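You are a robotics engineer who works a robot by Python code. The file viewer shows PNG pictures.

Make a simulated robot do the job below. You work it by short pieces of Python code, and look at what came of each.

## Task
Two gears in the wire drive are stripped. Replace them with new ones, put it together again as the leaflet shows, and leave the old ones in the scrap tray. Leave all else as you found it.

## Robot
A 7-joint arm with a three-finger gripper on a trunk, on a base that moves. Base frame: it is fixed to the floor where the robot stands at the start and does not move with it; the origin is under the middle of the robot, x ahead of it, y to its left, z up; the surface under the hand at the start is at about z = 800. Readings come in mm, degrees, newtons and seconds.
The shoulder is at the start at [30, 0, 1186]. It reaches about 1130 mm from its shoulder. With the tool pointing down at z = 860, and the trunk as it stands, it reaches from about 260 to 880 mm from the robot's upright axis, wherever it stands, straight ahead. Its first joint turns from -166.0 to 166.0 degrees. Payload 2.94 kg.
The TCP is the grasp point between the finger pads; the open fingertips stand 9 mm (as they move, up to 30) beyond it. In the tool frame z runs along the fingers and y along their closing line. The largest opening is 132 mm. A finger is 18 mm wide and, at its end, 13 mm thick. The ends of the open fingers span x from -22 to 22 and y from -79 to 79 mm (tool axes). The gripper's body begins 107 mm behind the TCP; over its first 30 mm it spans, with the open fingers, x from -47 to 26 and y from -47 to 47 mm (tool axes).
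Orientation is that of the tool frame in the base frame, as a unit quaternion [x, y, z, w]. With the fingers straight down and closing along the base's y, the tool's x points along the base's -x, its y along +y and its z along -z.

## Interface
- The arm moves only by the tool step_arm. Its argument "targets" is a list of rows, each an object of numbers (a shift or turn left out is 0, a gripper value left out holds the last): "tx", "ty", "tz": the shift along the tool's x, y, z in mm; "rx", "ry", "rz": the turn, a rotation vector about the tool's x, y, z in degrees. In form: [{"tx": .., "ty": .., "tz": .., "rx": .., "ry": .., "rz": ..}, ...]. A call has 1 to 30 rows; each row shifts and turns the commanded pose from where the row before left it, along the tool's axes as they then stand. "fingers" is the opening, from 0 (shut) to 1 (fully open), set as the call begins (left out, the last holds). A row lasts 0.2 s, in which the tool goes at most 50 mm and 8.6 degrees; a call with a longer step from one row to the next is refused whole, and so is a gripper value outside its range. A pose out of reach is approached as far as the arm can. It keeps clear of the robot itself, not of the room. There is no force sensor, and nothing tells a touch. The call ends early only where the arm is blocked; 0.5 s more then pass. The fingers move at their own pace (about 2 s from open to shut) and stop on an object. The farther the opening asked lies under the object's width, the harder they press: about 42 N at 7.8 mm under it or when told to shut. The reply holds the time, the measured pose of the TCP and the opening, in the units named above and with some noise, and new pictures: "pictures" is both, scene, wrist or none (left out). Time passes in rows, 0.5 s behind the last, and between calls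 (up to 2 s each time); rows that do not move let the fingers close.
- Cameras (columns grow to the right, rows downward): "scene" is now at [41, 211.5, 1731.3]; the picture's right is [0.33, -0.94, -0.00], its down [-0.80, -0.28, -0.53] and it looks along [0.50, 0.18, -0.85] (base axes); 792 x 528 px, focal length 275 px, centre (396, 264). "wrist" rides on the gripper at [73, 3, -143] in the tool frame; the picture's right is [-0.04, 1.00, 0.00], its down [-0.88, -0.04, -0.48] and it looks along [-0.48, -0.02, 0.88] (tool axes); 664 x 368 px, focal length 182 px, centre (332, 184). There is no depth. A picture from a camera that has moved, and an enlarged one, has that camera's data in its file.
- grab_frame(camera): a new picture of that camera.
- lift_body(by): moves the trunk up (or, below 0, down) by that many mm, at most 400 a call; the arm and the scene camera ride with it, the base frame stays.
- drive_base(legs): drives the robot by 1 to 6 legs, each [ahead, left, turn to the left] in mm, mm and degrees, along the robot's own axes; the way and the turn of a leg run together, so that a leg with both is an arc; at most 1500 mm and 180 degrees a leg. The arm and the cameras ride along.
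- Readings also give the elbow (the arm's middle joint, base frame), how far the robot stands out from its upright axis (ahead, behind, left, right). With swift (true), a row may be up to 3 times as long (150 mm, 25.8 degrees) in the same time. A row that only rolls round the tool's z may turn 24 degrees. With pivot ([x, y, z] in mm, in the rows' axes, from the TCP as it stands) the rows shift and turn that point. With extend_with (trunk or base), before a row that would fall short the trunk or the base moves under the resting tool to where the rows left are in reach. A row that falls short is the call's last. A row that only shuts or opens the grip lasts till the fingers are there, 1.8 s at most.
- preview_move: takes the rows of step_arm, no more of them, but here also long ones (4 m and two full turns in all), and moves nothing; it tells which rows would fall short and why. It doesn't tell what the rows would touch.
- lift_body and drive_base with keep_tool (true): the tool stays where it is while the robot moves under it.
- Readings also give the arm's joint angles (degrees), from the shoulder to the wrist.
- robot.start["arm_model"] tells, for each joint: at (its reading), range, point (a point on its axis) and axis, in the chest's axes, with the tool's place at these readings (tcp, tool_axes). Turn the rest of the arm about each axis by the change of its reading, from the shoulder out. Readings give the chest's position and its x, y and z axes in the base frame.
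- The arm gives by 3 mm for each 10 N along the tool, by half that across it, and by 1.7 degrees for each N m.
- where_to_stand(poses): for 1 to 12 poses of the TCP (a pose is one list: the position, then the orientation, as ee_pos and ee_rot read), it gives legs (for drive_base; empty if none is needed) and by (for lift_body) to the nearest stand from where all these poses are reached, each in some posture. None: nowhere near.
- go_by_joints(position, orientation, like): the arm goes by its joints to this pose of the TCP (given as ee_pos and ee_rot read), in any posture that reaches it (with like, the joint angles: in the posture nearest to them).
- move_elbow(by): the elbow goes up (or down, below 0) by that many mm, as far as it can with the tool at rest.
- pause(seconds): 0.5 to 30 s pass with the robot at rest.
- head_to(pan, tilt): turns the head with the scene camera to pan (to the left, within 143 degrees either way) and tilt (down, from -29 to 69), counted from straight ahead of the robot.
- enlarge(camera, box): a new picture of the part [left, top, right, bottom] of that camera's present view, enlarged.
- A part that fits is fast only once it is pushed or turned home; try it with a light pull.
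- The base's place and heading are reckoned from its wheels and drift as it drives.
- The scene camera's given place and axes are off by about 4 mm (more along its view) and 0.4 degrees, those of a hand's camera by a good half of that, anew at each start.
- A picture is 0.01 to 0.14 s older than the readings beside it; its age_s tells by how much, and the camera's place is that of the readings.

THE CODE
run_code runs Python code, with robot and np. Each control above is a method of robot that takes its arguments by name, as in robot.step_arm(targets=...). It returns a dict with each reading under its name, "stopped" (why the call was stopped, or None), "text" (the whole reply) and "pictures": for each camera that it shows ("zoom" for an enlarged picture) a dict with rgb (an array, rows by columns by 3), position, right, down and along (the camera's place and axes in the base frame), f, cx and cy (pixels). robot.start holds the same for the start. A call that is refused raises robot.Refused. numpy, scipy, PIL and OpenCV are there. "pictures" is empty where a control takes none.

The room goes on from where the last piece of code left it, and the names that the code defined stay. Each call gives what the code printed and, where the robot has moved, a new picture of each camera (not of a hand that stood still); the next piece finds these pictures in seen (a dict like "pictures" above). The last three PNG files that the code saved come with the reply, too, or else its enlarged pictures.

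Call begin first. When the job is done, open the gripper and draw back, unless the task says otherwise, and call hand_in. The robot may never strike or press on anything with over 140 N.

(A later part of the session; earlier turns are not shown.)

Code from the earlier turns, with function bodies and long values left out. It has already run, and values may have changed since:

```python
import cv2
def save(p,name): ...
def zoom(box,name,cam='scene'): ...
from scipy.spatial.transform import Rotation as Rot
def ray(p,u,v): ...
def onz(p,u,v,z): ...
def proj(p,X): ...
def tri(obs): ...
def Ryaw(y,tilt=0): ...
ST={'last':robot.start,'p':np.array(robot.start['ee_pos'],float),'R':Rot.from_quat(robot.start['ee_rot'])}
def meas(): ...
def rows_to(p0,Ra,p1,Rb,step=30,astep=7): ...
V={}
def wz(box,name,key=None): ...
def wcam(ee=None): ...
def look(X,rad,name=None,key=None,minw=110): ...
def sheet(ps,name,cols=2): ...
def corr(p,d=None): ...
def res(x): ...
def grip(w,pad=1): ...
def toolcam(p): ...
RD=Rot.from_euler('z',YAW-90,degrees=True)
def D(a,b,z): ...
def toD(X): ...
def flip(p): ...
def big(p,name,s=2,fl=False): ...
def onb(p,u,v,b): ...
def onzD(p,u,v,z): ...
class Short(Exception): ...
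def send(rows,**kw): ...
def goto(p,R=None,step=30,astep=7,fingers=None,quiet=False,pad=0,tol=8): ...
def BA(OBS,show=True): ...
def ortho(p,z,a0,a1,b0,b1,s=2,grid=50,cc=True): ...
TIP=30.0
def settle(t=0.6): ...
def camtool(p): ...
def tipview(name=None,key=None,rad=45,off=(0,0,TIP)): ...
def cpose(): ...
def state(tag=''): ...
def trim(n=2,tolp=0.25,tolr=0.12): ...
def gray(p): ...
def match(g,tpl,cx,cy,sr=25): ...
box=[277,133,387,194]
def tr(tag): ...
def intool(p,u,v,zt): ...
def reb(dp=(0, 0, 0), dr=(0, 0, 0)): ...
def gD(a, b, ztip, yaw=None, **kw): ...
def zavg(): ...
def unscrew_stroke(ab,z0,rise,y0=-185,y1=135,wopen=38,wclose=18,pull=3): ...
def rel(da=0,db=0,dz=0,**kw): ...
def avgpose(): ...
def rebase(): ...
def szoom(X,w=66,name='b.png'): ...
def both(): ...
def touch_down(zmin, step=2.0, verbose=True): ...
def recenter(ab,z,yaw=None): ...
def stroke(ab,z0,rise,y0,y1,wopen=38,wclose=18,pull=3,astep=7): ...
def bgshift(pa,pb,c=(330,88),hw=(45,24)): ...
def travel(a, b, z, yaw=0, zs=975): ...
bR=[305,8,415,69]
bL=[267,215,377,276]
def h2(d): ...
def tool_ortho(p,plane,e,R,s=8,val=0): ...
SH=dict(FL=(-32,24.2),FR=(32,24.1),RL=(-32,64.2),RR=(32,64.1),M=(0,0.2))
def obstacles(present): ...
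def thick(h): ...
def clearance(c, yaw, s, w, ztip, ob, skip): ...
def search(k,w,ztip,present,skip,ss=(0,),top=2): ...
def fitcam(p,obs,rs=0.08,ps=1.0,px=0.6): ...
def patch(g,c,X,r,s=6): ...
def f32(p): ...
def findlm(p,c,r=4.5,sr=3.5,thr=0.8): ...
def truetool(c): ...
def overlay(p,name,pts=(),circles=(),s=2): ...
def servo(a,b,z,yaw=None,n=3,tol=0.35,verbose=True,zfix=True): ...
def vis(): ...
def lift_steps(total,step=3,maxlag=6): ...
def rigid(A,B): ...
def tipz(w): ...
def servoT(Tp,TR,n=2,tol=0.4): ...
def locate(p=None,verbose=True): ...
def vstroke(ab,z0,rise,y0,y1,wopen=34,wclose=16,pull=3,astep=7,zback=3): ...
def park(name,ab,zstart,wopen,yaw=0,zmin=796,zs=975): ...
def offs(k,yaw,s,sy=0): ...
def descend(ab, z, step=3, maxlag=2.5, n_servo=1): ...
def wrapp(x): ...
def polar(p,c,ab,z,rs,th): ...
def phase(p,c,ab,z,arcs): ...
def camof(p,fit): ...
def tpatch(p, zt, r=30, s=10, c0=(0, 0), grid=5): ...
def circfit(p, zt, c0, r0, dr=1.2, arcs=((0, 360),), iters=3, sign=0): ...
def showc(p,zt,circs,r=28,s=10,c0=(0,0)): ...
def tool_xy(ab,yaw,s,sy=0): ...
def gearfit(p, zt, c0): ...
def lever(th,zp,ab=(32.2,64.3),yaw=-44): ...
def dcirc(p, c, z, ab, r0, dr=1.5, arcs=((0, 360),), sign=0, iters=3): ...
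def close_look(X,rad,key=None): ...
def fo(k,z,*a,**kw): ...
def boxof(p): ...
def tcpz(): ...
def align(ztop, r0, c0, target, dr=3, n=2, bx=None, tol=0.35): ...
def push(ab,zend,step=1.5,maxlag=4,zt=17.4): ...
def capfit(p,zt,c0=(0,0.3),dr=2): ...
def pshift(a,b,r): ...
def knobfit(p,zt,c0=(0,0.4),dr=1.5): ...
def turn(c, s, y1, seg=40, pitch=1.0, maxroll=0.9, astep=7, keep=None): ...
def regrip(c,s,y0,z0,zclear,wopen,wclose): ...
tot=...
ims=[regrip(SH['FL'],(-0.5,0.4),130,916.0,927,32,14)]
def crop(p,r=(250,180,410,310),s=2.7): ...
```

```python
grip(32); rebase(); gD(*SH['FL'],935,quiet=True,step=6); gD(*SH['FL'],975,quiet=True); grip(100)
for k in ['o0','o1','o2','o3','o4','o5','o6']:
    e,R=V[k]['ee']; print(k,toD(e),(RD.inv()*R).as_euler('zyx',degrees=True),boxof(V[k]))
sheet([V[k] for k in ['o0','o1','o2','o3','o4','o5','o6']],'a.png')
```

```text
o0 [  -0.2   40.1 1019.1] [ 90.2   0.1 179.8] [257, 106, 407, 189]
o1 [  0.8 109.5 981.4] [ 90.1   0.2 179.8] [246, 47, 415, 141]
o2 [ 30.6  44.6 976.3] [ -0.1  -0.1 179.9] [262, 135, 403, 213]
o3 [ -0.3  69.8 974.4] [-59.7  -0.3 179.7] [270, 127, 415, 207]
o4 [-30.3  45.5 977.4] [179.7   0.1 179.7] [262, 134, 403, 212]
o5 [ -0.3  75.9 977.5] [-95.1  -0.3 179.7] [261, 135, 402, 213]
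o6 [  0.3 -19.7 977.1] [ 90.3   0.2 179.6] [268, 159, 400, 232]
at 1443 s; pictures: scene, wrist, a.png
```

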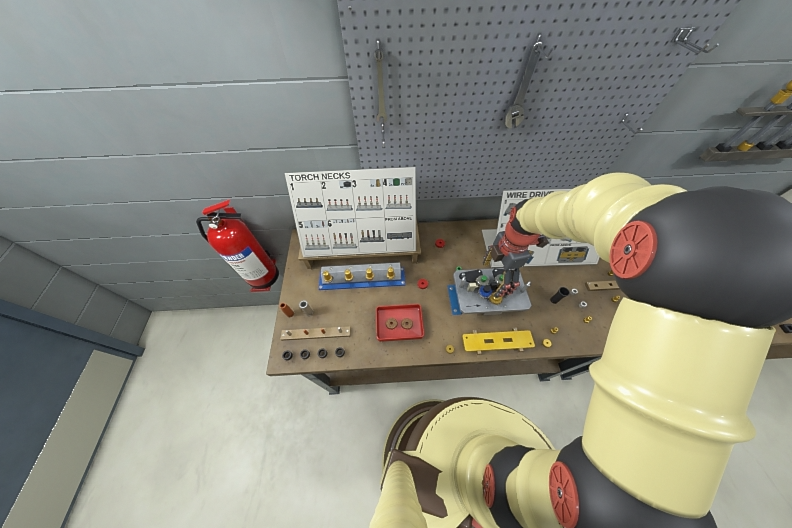

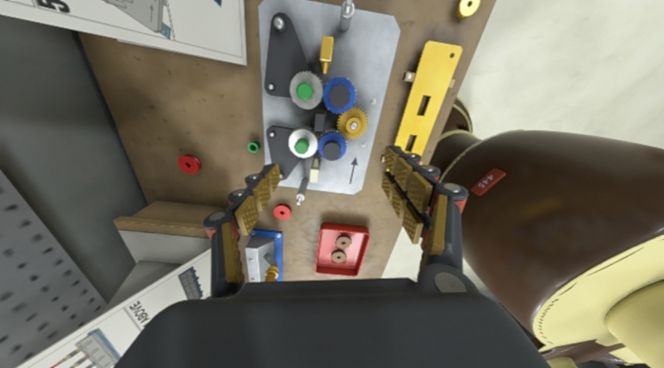

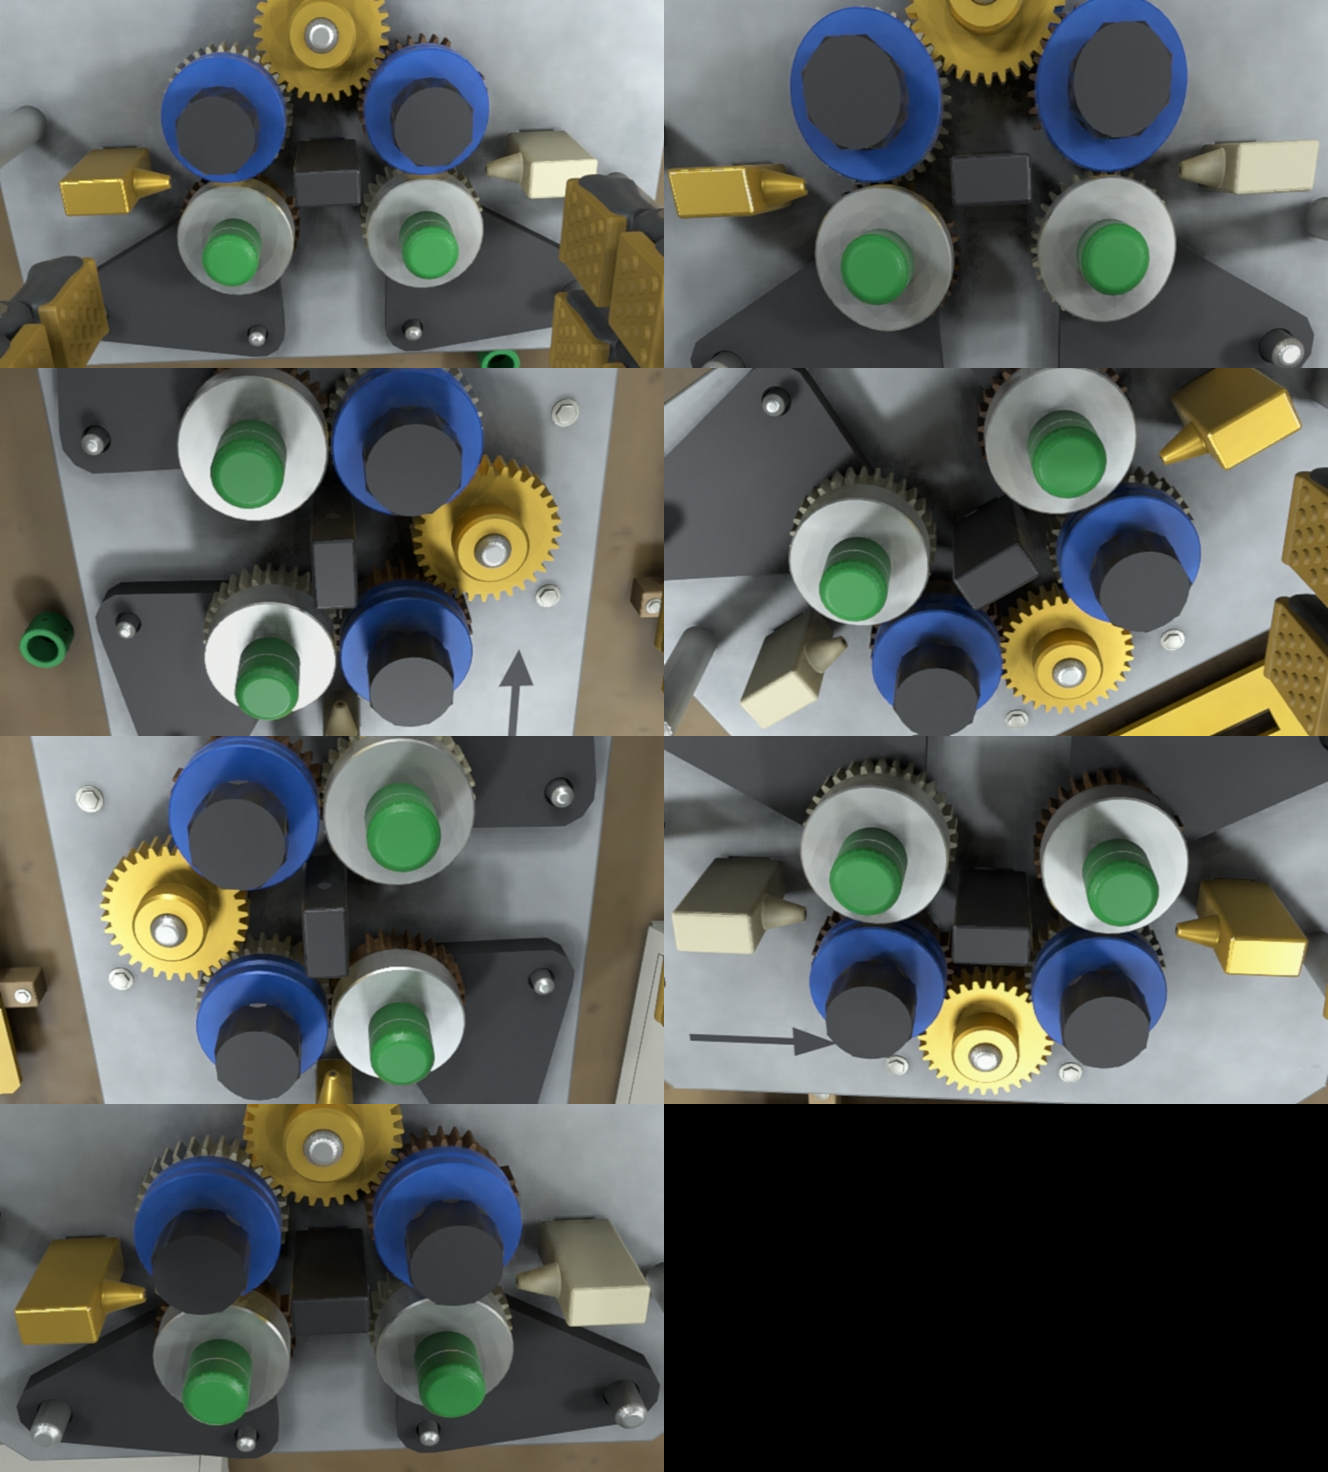

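```python
def same_view(k,yaw):
    p0=V[k]; c0=locate(p0,verbose=False)[0]; e,R=truetool(c0['fit']); t=toD(e+R.apply([0,0,TIP]))
    gD(t[0],t[1],975,yaw,quiet=True,astep=8.5); rebase(); gD(*t,quiet=True,step=10); settle(); servo(*t,n=2,verbose=False)
    p=wz(boxof(p0),None); locate(p); V[k+'new']=p
    A=np.asarray(p0['rgb']).astype('uint8'); B=np.asarray(p['rgb']).astype('uint8')
    ga,gb=[cv2.cvtColor(x,cv2.COLOR_RGB2GRAY) for x in (A,B)]
    return [A,B]
a=same_view('o6',0); rel(dz=28)
b=same_view('o5',-175); rel(dz=28)
sheet(a+b,'a.png')
def blend(A,B):
    ga,gb=[cv2.cvtColor(cv2.resize(x,None,fx=2,fy=2,interpolation=cv2.INTER_CUBIC),cv2.COLOR_RGB2GRAY) for x in (A,B)]
    return np.dstack([ga,gb,gb])
sheet([blend(*a),blend(*b)],'b.png',1)
```

```text
locate 14 / 14 rms 0.55 tip [ -0.12 -20.71 946.58] -cmd [-0.31 -0.59 -0.05] rot [-0.27  0.22  0.2 ]
locate 4 / 5 rms 0.2 tip [ -0.33  75.51 945.71] -cmd [ 0.01  0.2  -0.51] rot [-0.18  0.02  0.04]
at 1461 s; pictures: scene, wrist, a.png, b.png
```

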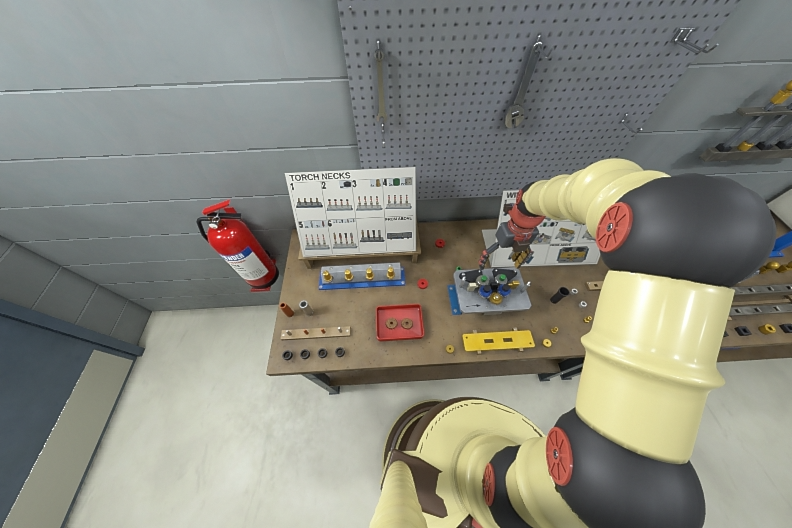

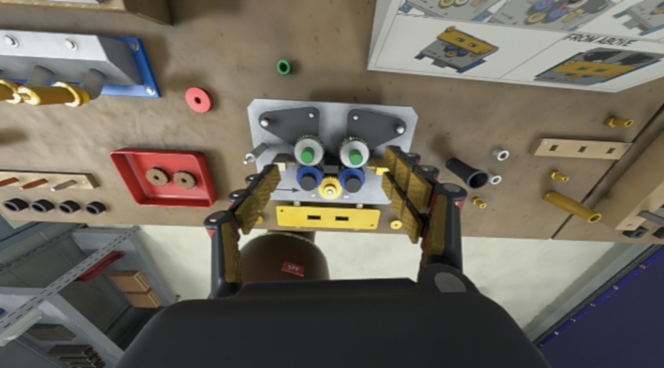

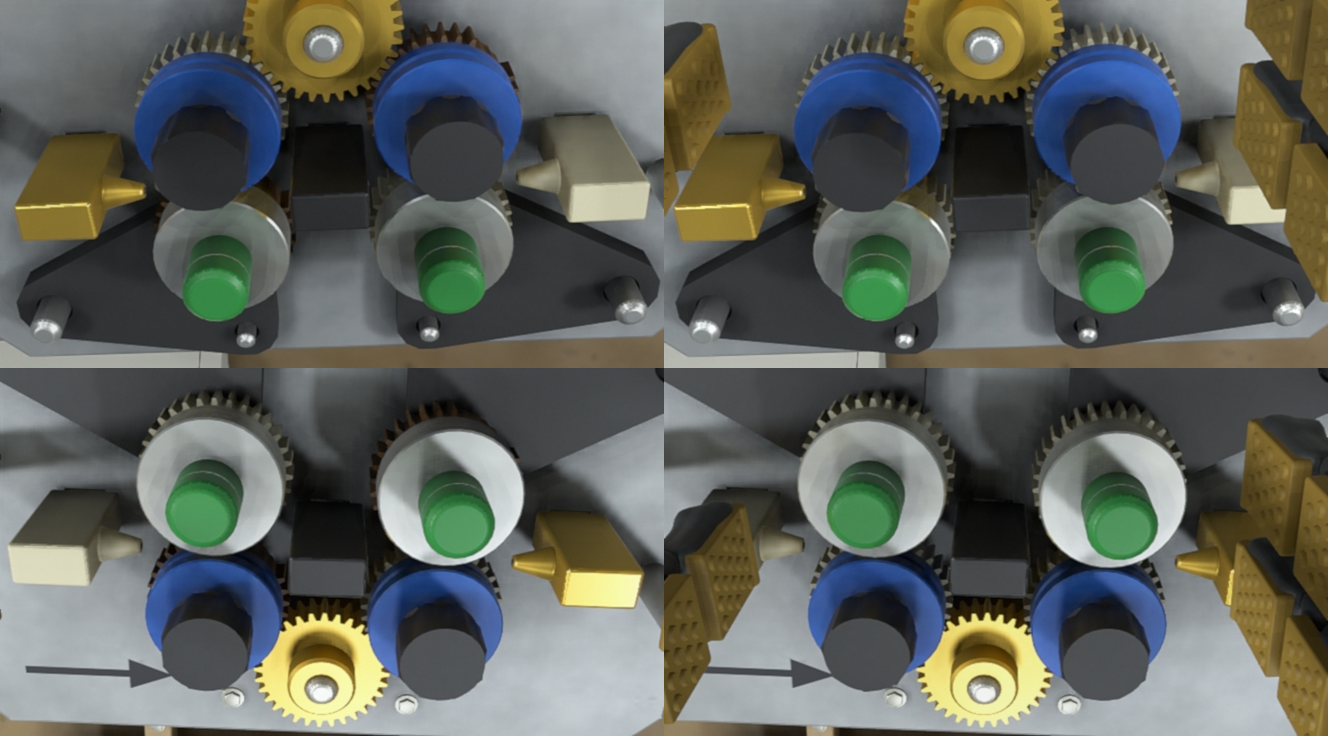

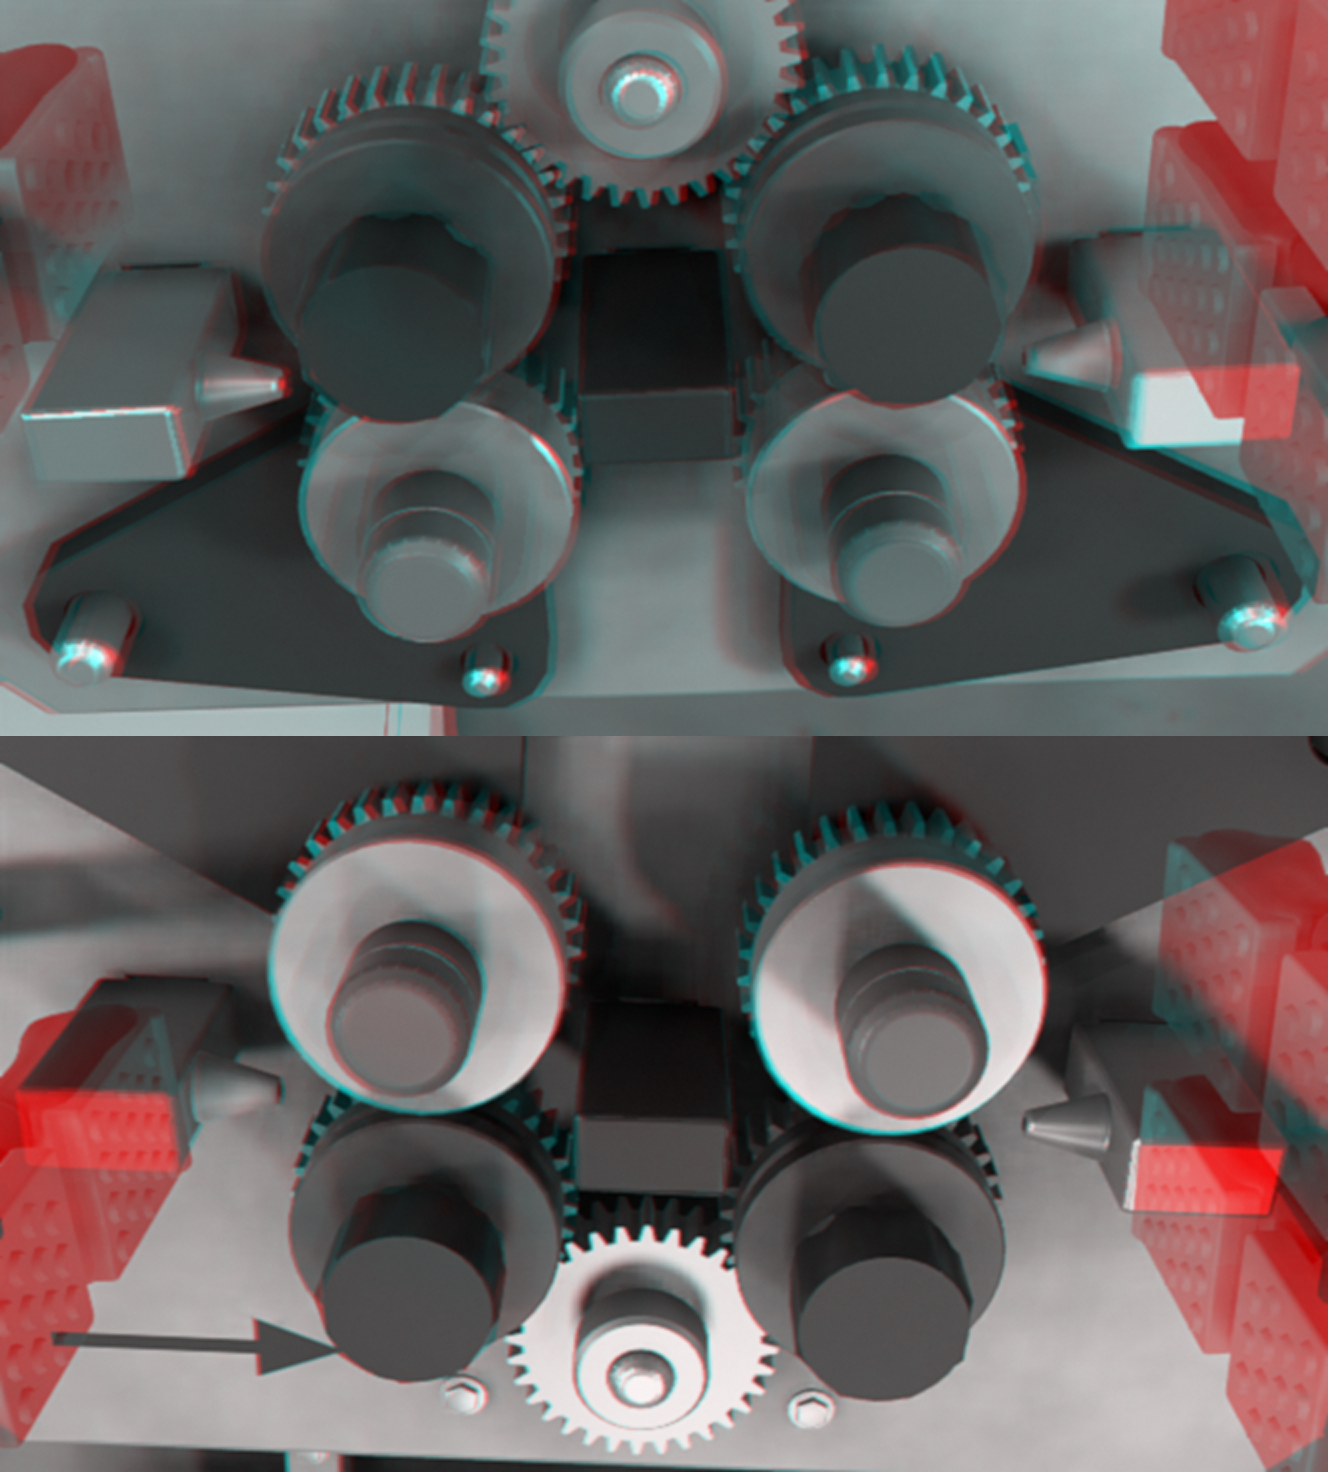

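```python
grip(68); gD(0,-20,985,-40,quiet=True,astep=8.5); travel(0,-120.5,840,90); state()
for k in ['covpark','covgrip','covgripR','covgripL','covR2','covL2','covR10','covL10','cov0','cov1']: print(k,toD(V[k]['ee'][0]),boxof(V[k]))
print(bR,bL)
pa=wz(boxof(V['covpark']),None)
sheet([pa,V['covpark'],V['covgrip'],V['covgripR'],V['covgripL'],V['covR10'],V['covL10'],V['covR4']],'a.png')
```

```text
tip [  -2.6  -119.12  842.1 ] -cmd [-2.6   1.38  2.1 ] roterr [ 0.24  0.22 -0.36] | read-cmd [-1.92  0.33  1.8 ] w 67.8
covpark [   0.5 -121.5  839.7] [71, 0, 593, 290]
covgrip [  0.4  45.1 952.4] [142, 25, 522, 236]
covgripR [  0.4  45.1 952.4] [294, 3, 404, 64]
covgripL [  0.4  45.1 952.4] [267, 217, 377, 278]
covR2 [ -0.2  43.7 960.4] [305, 8, 415, 69]
covL2 [ -0.2  43.7 960.4] [267, 215, 377, 276]
covR10 [ -0.6  45.3 976. ] [305, 8, 415, 69]
covL10 [ -0.6  45.3 976. ] [267, 215, 377, 276]
cov0 [  -1.1   44.4 1003.4] [244, 103, 420, 201]
cov1 [  -0.8   44.7 1003.7] [187, 38, 475, 198]
[305, 8, 415, 69] [267, 215, 377, 276]
at 1472 s; pictures: scene, wrist, a.png
```

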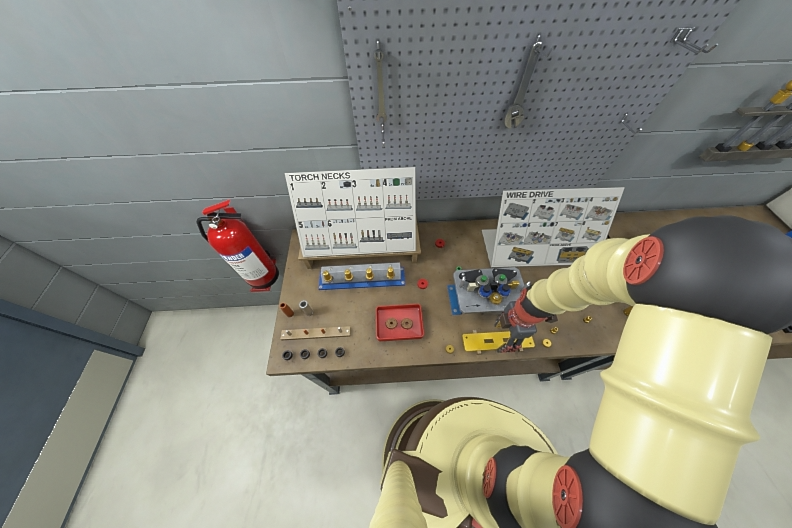

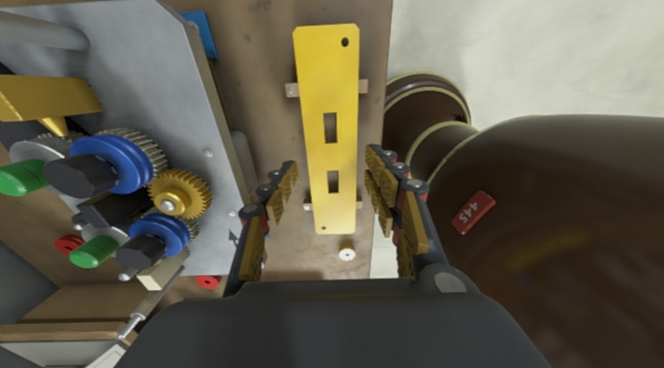

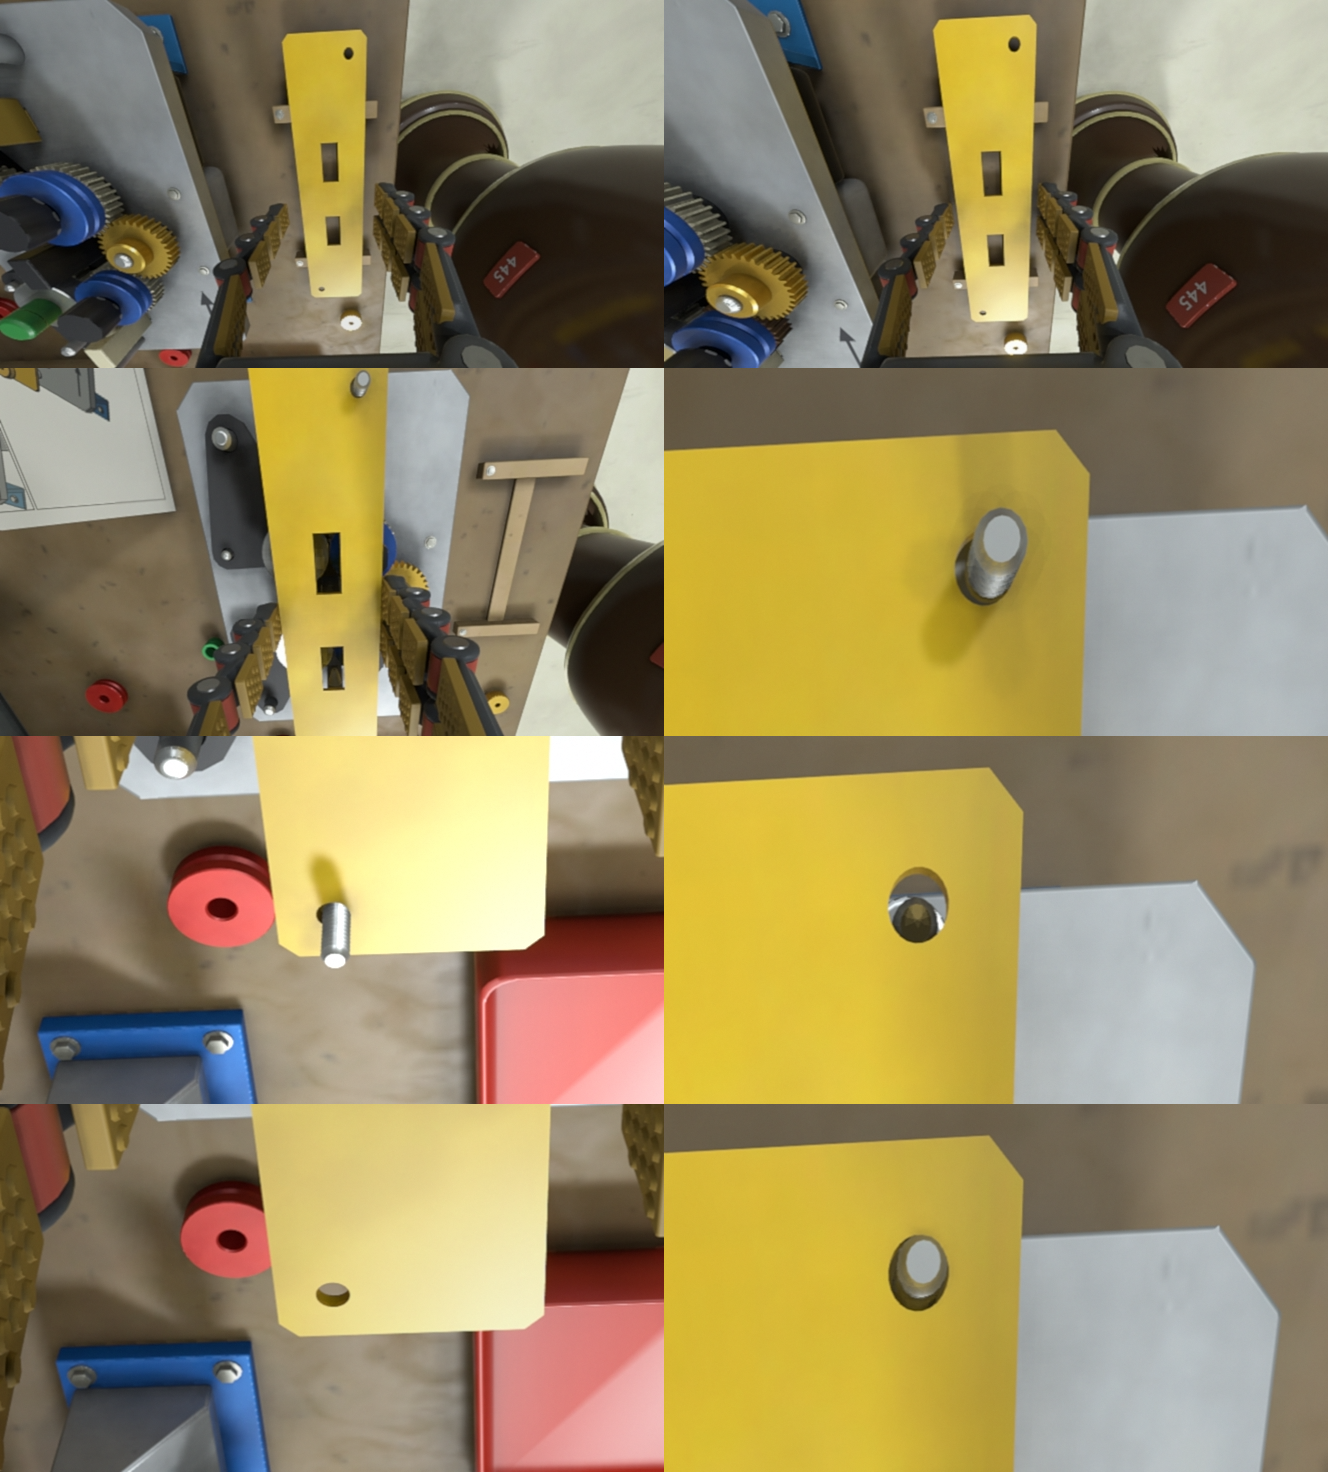

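```python
ztc=952.4-931.6
def holes(pR,pL,zt,g=((105,17),(-105,-17)),dr=1.5):
    a=circfit(pR,zt,g[0],4,dr=dr); b=circfit(pL,zt,g[1],4,dr=dr); return a,b
with np.printoptions(precision=2):
    print('ref',holes(V['covR10'],V['covL10'],ztc))
rebase(); gD(0.3,-121,822,90,quiet=True,step=8); rebase(); gD(0.3,-121,810.5,90,quiet=True,step=4); settle(); state()
pR,pL=wz(bR,None),wz(bL,None)
with np.printoptions(precision=2): print(holes(pR,pL,ztc,dr=2.5))
sheet([pR,pL,V['covR10'],V['covL10']],'a.png')
```

```text
ref ((array([105.3 ,  16.97]), np.float64(3.8034070794746806), 0.18377750950036575), (array([-104.33,  -15.77]), np.float64(3.499474810733336), 0.03606362481543046))
 tip [   0.64 -123.39  811.49] -cmd [ 0.34 -2.39  0.99] roterr [-0.31 -0.31  0.12] | read-cmd [ 0.61 -2.57 -0.3 ] w 67.8
((array([105.4 ,  16.69]), np.float64(4.142791775858471), 0.4573517960681286), (array([-103.43,  -18.47]), np.float64(3.4668775646216137), 0.024953887940746267))
at 1475 s; pictures: scene, wrist, a.png
```

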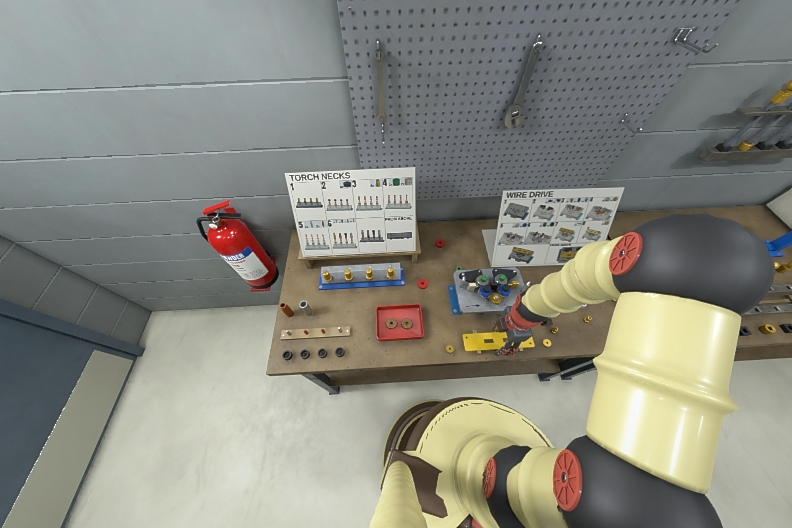

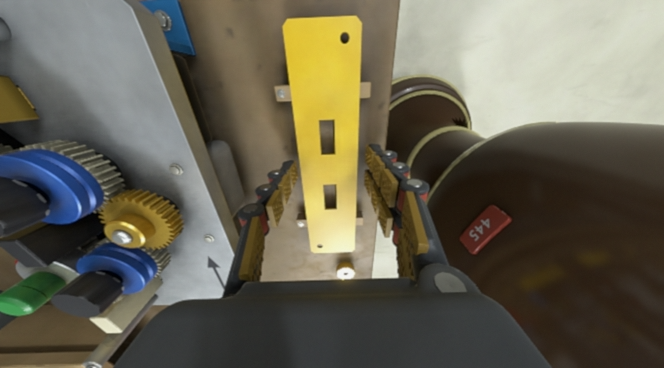

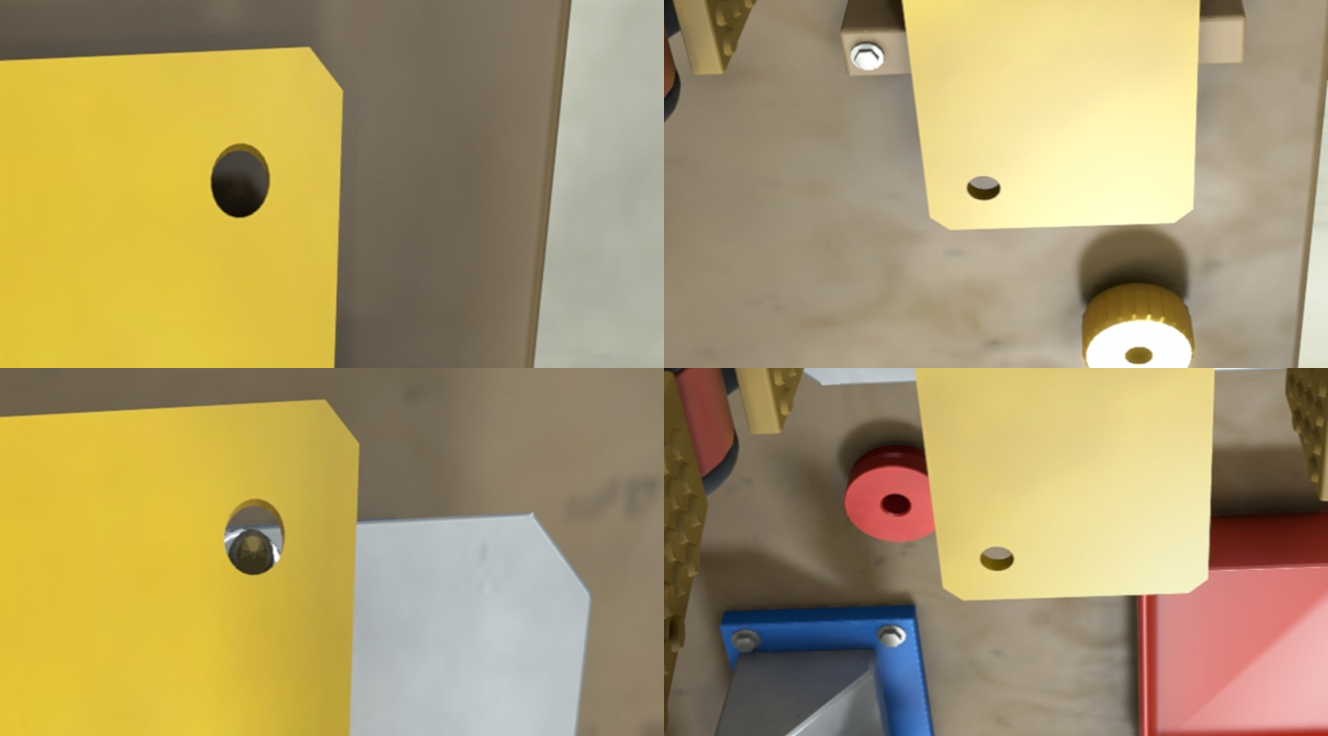

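```python
goto(ST['p']+ST['R'].apply([0,-2.2,0]),quiet=True,step=3,pad=1); settle(0.5)
def holepx(p,c0):
    im=np.asarray(p['rgb']).astype('float32'); x0,y0=int(c0[0]),int(c0[1]); R=55
    s=im[max(y0-R,0):y0+R,x0-R:x0+R]; ref=np.median(s.reshape(-1,3),0); m=(np.linalg.norm(s-ref,axis=2)>55).astype('uint8')
    m=cv2.morphologyEx(m,cv2.MORPH_CLOSE,np.ones((5,5),'uint8'))
    cs=cv2.findContours(m,cv2.RETR_EXTERNAL,cv2.CHAIN_APPROX_NONE)[0]
    cs=[c for c in cs if len(c)>30]; c=min(cs,key=lambda c:np.linalg.norm(c[:,0].mean(0)-[R,min(R,y0)]))
    (u,v),(w,h),an=cv2.fitEllipse(cv2.convexHull(c)); return np.array([u+x0-R,v+max(y0-R,0)]),sorted([round(w+1,1),round(h+1,1)])
def hh(pR,pL,zt=ztc):
    a,sa=holepx(pR,(254,170)); b,sb=holepx(pL,(332,190))
    A,B=intool(pR,*a,zt),intool(pL,*b,zt)
    with np.printoptions(precision=2): print('px',a,sa,b,sb,'tool',A[:2],B[:2],'dist %.2f'%np.linalg.norm(A-B))
    return A[:2],B[:2]
hh(V['covR10'],V['covL10']); hh(wz(bR,None),wz(bL,None))
print(grip(48)); settle(); state(); p1,p2=wz(bR,None),wz(bL,None); hh(p1,p2)
rel(dz=12,step=4); settle(); hh(wz(bR,None),wz(bL,None))
rel(dz=40,step=10); settle(); p3,p4=wz(bR,None),wz(bL,None); hh(p3,p4)
sheet([p1,p2,p3,p4],'a.png')
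```

```text
px [254.19 169.01] [61.4, 76.9] [332.57 190.5 ] [25.1, 35.2] tool [103.05  16.25] [-104.37  -15.75] dist 209.87
px [265.35 176.15] [60.7, 76.3] [333.35 188.07] [25.3, 35.1] tool [102.33  17.57] [-103.68  -15.54] dist 208.65
55.6
 tip [   0.66 -120.01  810.94] -cmd [ 0.36 -1.21  0.44] roterr [-0.36 -0.51  0.27] | read-cmd [-0.26 -0.7   0.7 ] w 55.6
px [253.49 174.69] [60.3, 75.8] [332.03 185.77] [25.4, 35.3] tool [102.52  16.17] [-103.    -15.76] dist 207.99
px [253.46 174.55] [60.3, 76.1] [332.08 185.79] [25.4, 35.3] tool [102.54  16.17] [-103.01  -15.75] dist 208.01
px [253.45 174.62] [60.1, 75.4] [332.15 185.76] [25.4, 35.3] tool [102.53  16.16] [-103.    -15.74] dist 207.99
at 1482 s; pictures: scene, wrist, a.png
```

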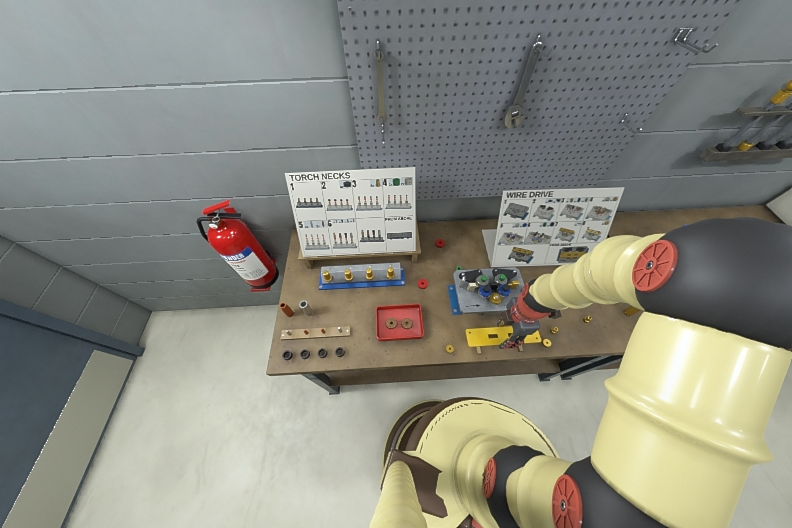

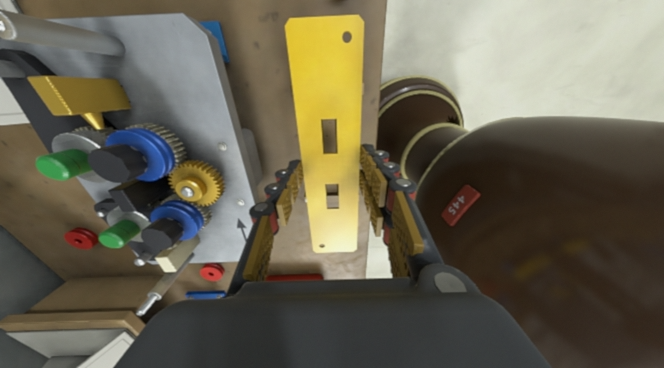

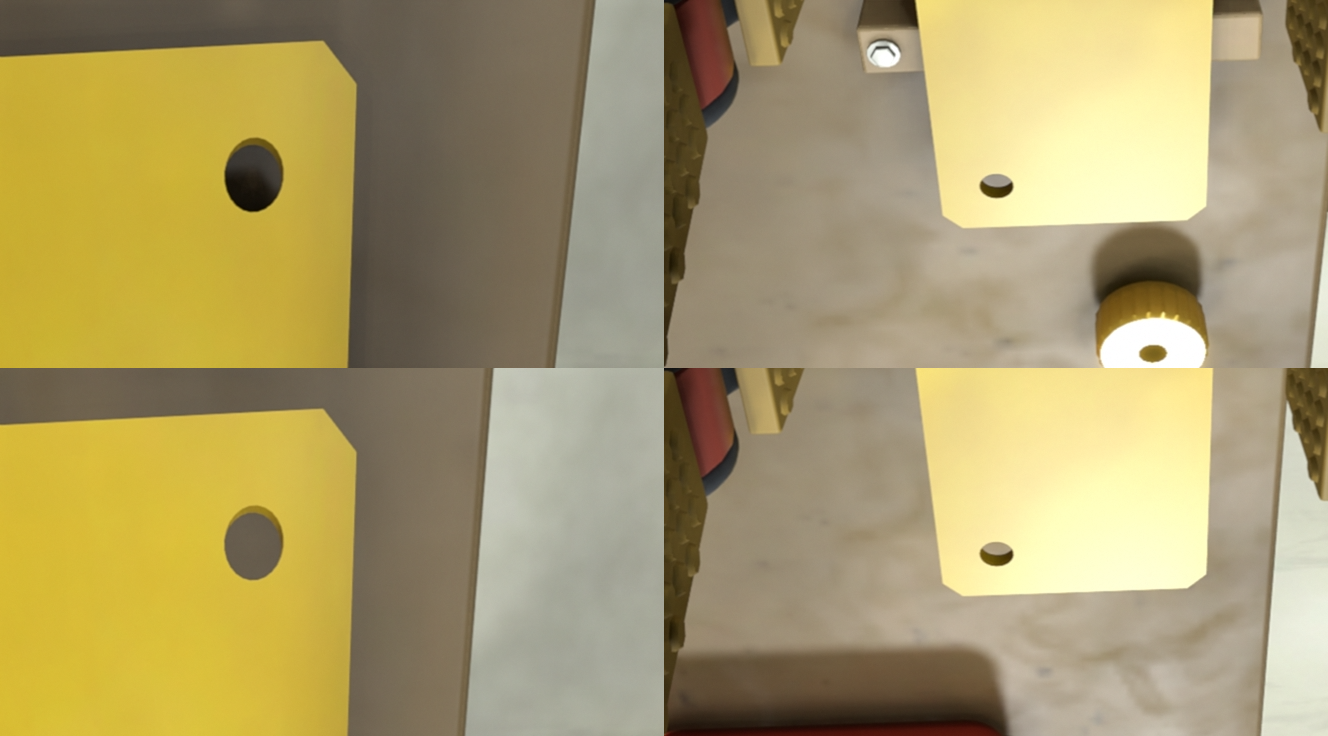

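```python
def widths(p,zt,xs):
    g=f32(p); tc=toolcam(p); out=[]
    for x in xs:
        e=[]
        for sg in(-1,1):
            ys=sg*28+np.arange(-3,3,0.02); xx,yy=np.meshgrid(x+np.arange(-4,4.1,0.5),ys)
            uv=proj(tc,np.stack([xx.ravel(),yy.ravel(),np.full(xx.size,zt)],1)).astype('float32').reshape(*xx.shape,2)
            v=cv2.remap(g,uv[...,0],uv[...,1],cv2.INTER_LINEAR).mean(1); v=cv2.GaussianBlur(v[:,None,:],(1,21),4)[:,0]
            d=np.linalg.norm(np.gradient(v,axis=0),axis=1); e.append(ys[d.argmax()])
        out.append((x,round(e[0],2),round(e[1],2),round(e[1]-e[0],2)))
    return [tuple(float(v) for v in o) for o in out]
qR=wz([265,8,400,83],None); qM=wz([265,85,400,160],None); qL=wz([275,200,385,261],None)
print(widths(qR,22,[80,90,100])); print(widths(qM,22,[20,30,45])); print(widths(qL,22,[-70,-85,-100]))
print('ref',widths(V['covL10'],22,[-70,-85,-100]), widths(V['covgrip'],22,[80,45,30,-70]))
sheet([qR,qM,qL],'a.png')
```

```text
[(80.0, -27.34, 28.06, 55.4), (90.0, -27.3, 28.06, 55.36), (100.0, -27.26, 28.06, 55.32)]
[(20.0, -27.52, 27.9, 55.42), (30.0, -27.5, 28.02, 55.52), (45.0, -27.44, 28.04, 55.48)]
[(-70.0, -27.8, 28.0, 55.8), (-85.0, -27.84, 28.0, 55.84), (-100.0, -27.88, 28.0, 55.88)]
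ref [(-70.0, -28.0, 28.36, 56.36), (-85.0, -28.0, 28.42, 56.42), (-100.0, -28.0, 28.44, 56.44)] [(80.0, -28.22, 28.06, 56.28), (45.0, -28.14, 28.24, 56.38), (30.0, -28.16, 28.34, 56.5), (-70.0, -28.16, 27.86, 56.02)]
at 1482 s; pictures: a.png
```

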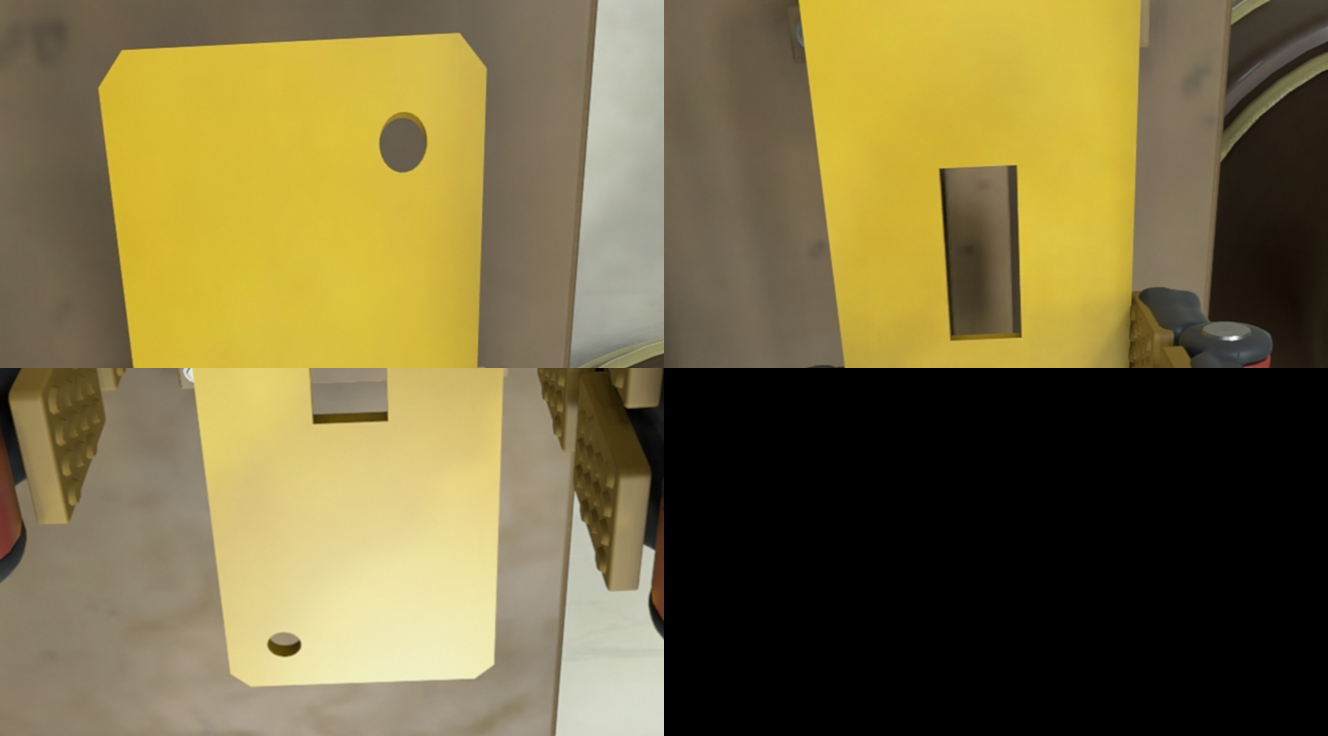

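```python
a_,_=holepx(p3,(254,170)); b_,_=holepx(p4,(332,190)); HR=intool(p3,*a_,24.0); HL=intool(p4,*b_,22.35); print(HR,HL,np.linalg.norm(HR-HL))
SR,SL=np.array([104.1,28.0]),np.array([-103.9,61.0])
# at yaw 90 the tool's x is +a and its y is -b
ang=np.degrees(np.arctan2(SR[1]-SL[1],SR[0]-SL[0])-np.arctan2(-(HR[1]-HL[1]),HR[0]-HL[0])); yC=90+ang
m=(HR+HL)/2; abC=tool_xy((SR+SL)/2,yC,m[0],m[1]); print(yC,abC)
gD(0,-121,975,90,quiet=True,step=20); gD(*abC,975,yC,quiet=True,step=15); rebase(); settle()
gD(*abC,955,yC,quiet=True,step=8); settle(); 
p,e,R=locate(); overlay(p,'b.png')
pR,pL=wz(bR,None),wz(bL,None); hh(pR,pL); sheet([pR,pL],'a.png')
```

```text
[103.1  16.4  24. ] [-104.7  -15.9   22.3] 210.2826210354488
89.82863881792142 (np.float64(0.8774943518584993), np.float64(44.73760119583374))
locate 8 / 8 rms 0.61 tip [  0.23  45.68 955.55] -cmd [-0.65  0.94  0.55] rot [-0.16 -0.1  -0.25]
px [253.58 174.98] [59.6, 75.2] [332.21 185.77] [25.4, 35.1] tool [102.5   16.18] [-103.    -15.73] dist 207.96
at 1488 s; pictures: scene, wrist, b.png, a.png
```

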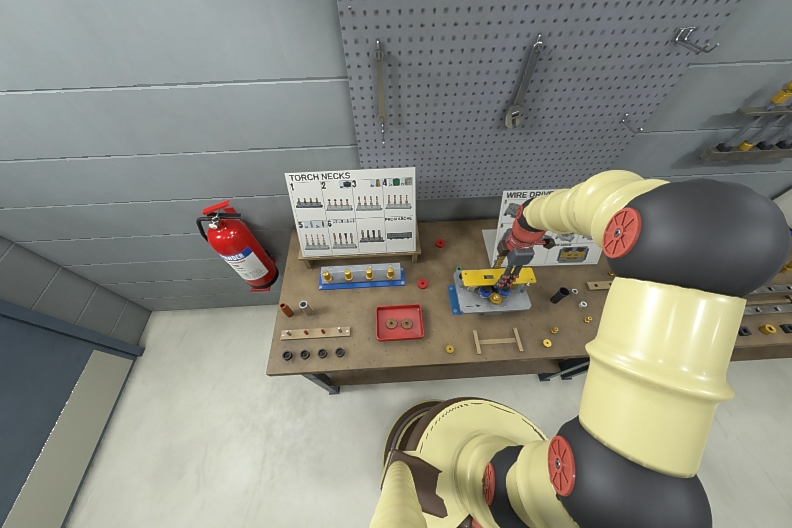

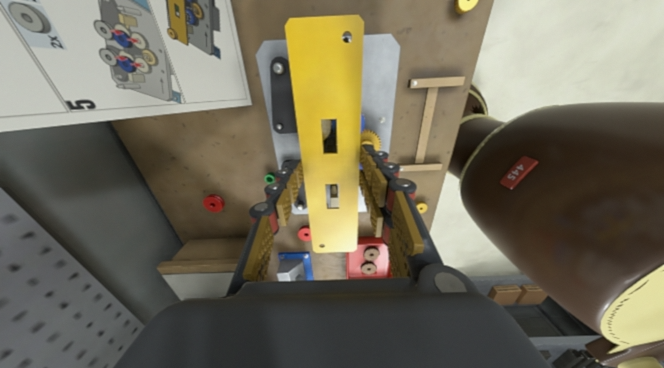

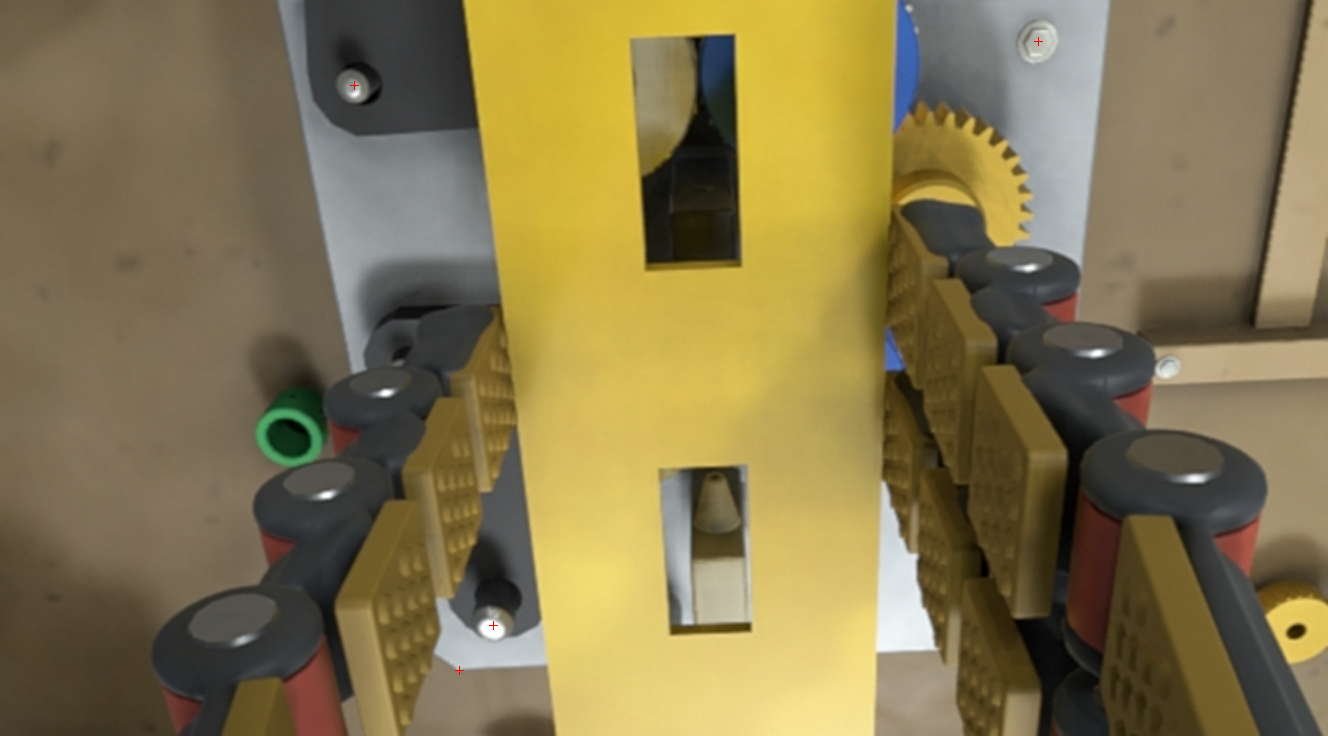

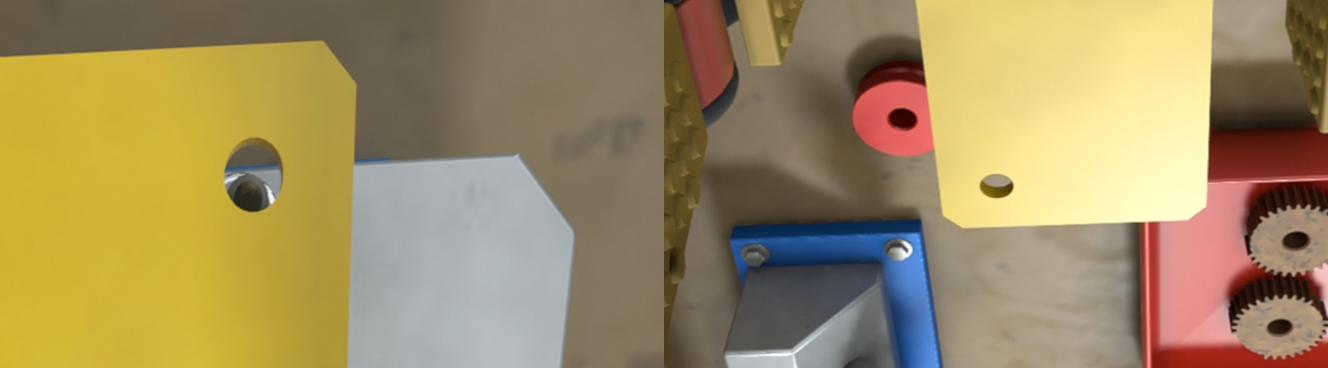

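```python
def coverr():
    p,e,R=locate(verbose=False); A=toD(e+R.apply(HR)); B=toD(e+R.apply(HL))
    with np.printoptions(precision=2): print('R',A-[*SR,944.5],'L',B-[*SL,944.5],len(p['lm']))
    return A[:2]-SR,B[:2]-SL,p
def covfix(g=0.8):
    eR,eL,p=coverr(); m=(eR+eL)/2; an=(eR[1]-eL[1])/208
    if max(np.linalg.norm(eR),np.linalg.norm(eL))<0.45: return True
    goto(ST['p']-RD.apply([m[0],m[1],0])*g,Rot.from_rotvec([0,0,-an*g])*ST['R'],quiet=True,pad=1); settle(0.5); return False
rel(dz=-9.5,step=4); settle(0.5)
for i in range(5):
    if covfix(): break
eR,eL,p=coverr()
pR,pL=wz(bR,None),wz(bL,None); sheet([pR,pL,V['covR10'],V['covL10']],'a.png')
```

```text
R [-1.06  0.12  7.76] L [-0.6   0.93  9.07] 7
R [-0.45 -0.13  7.74] L [0.01 0.66 8.67] 8
R [-0.43 -0.17  7.82] L [0.02 0.61 8.75] 8
R [-0.01 -0.13  7.9 ] L [ 0.16 -1.12  8.54] 8
R [-0.1   0.5   7.79] L [ 0.07 -0.51  8.44] 8
R [-0.43  0.04  7.58] L [0.02 0.8  8.63] 7
at 1495 s; pictures: scene, wrist, a.png
```

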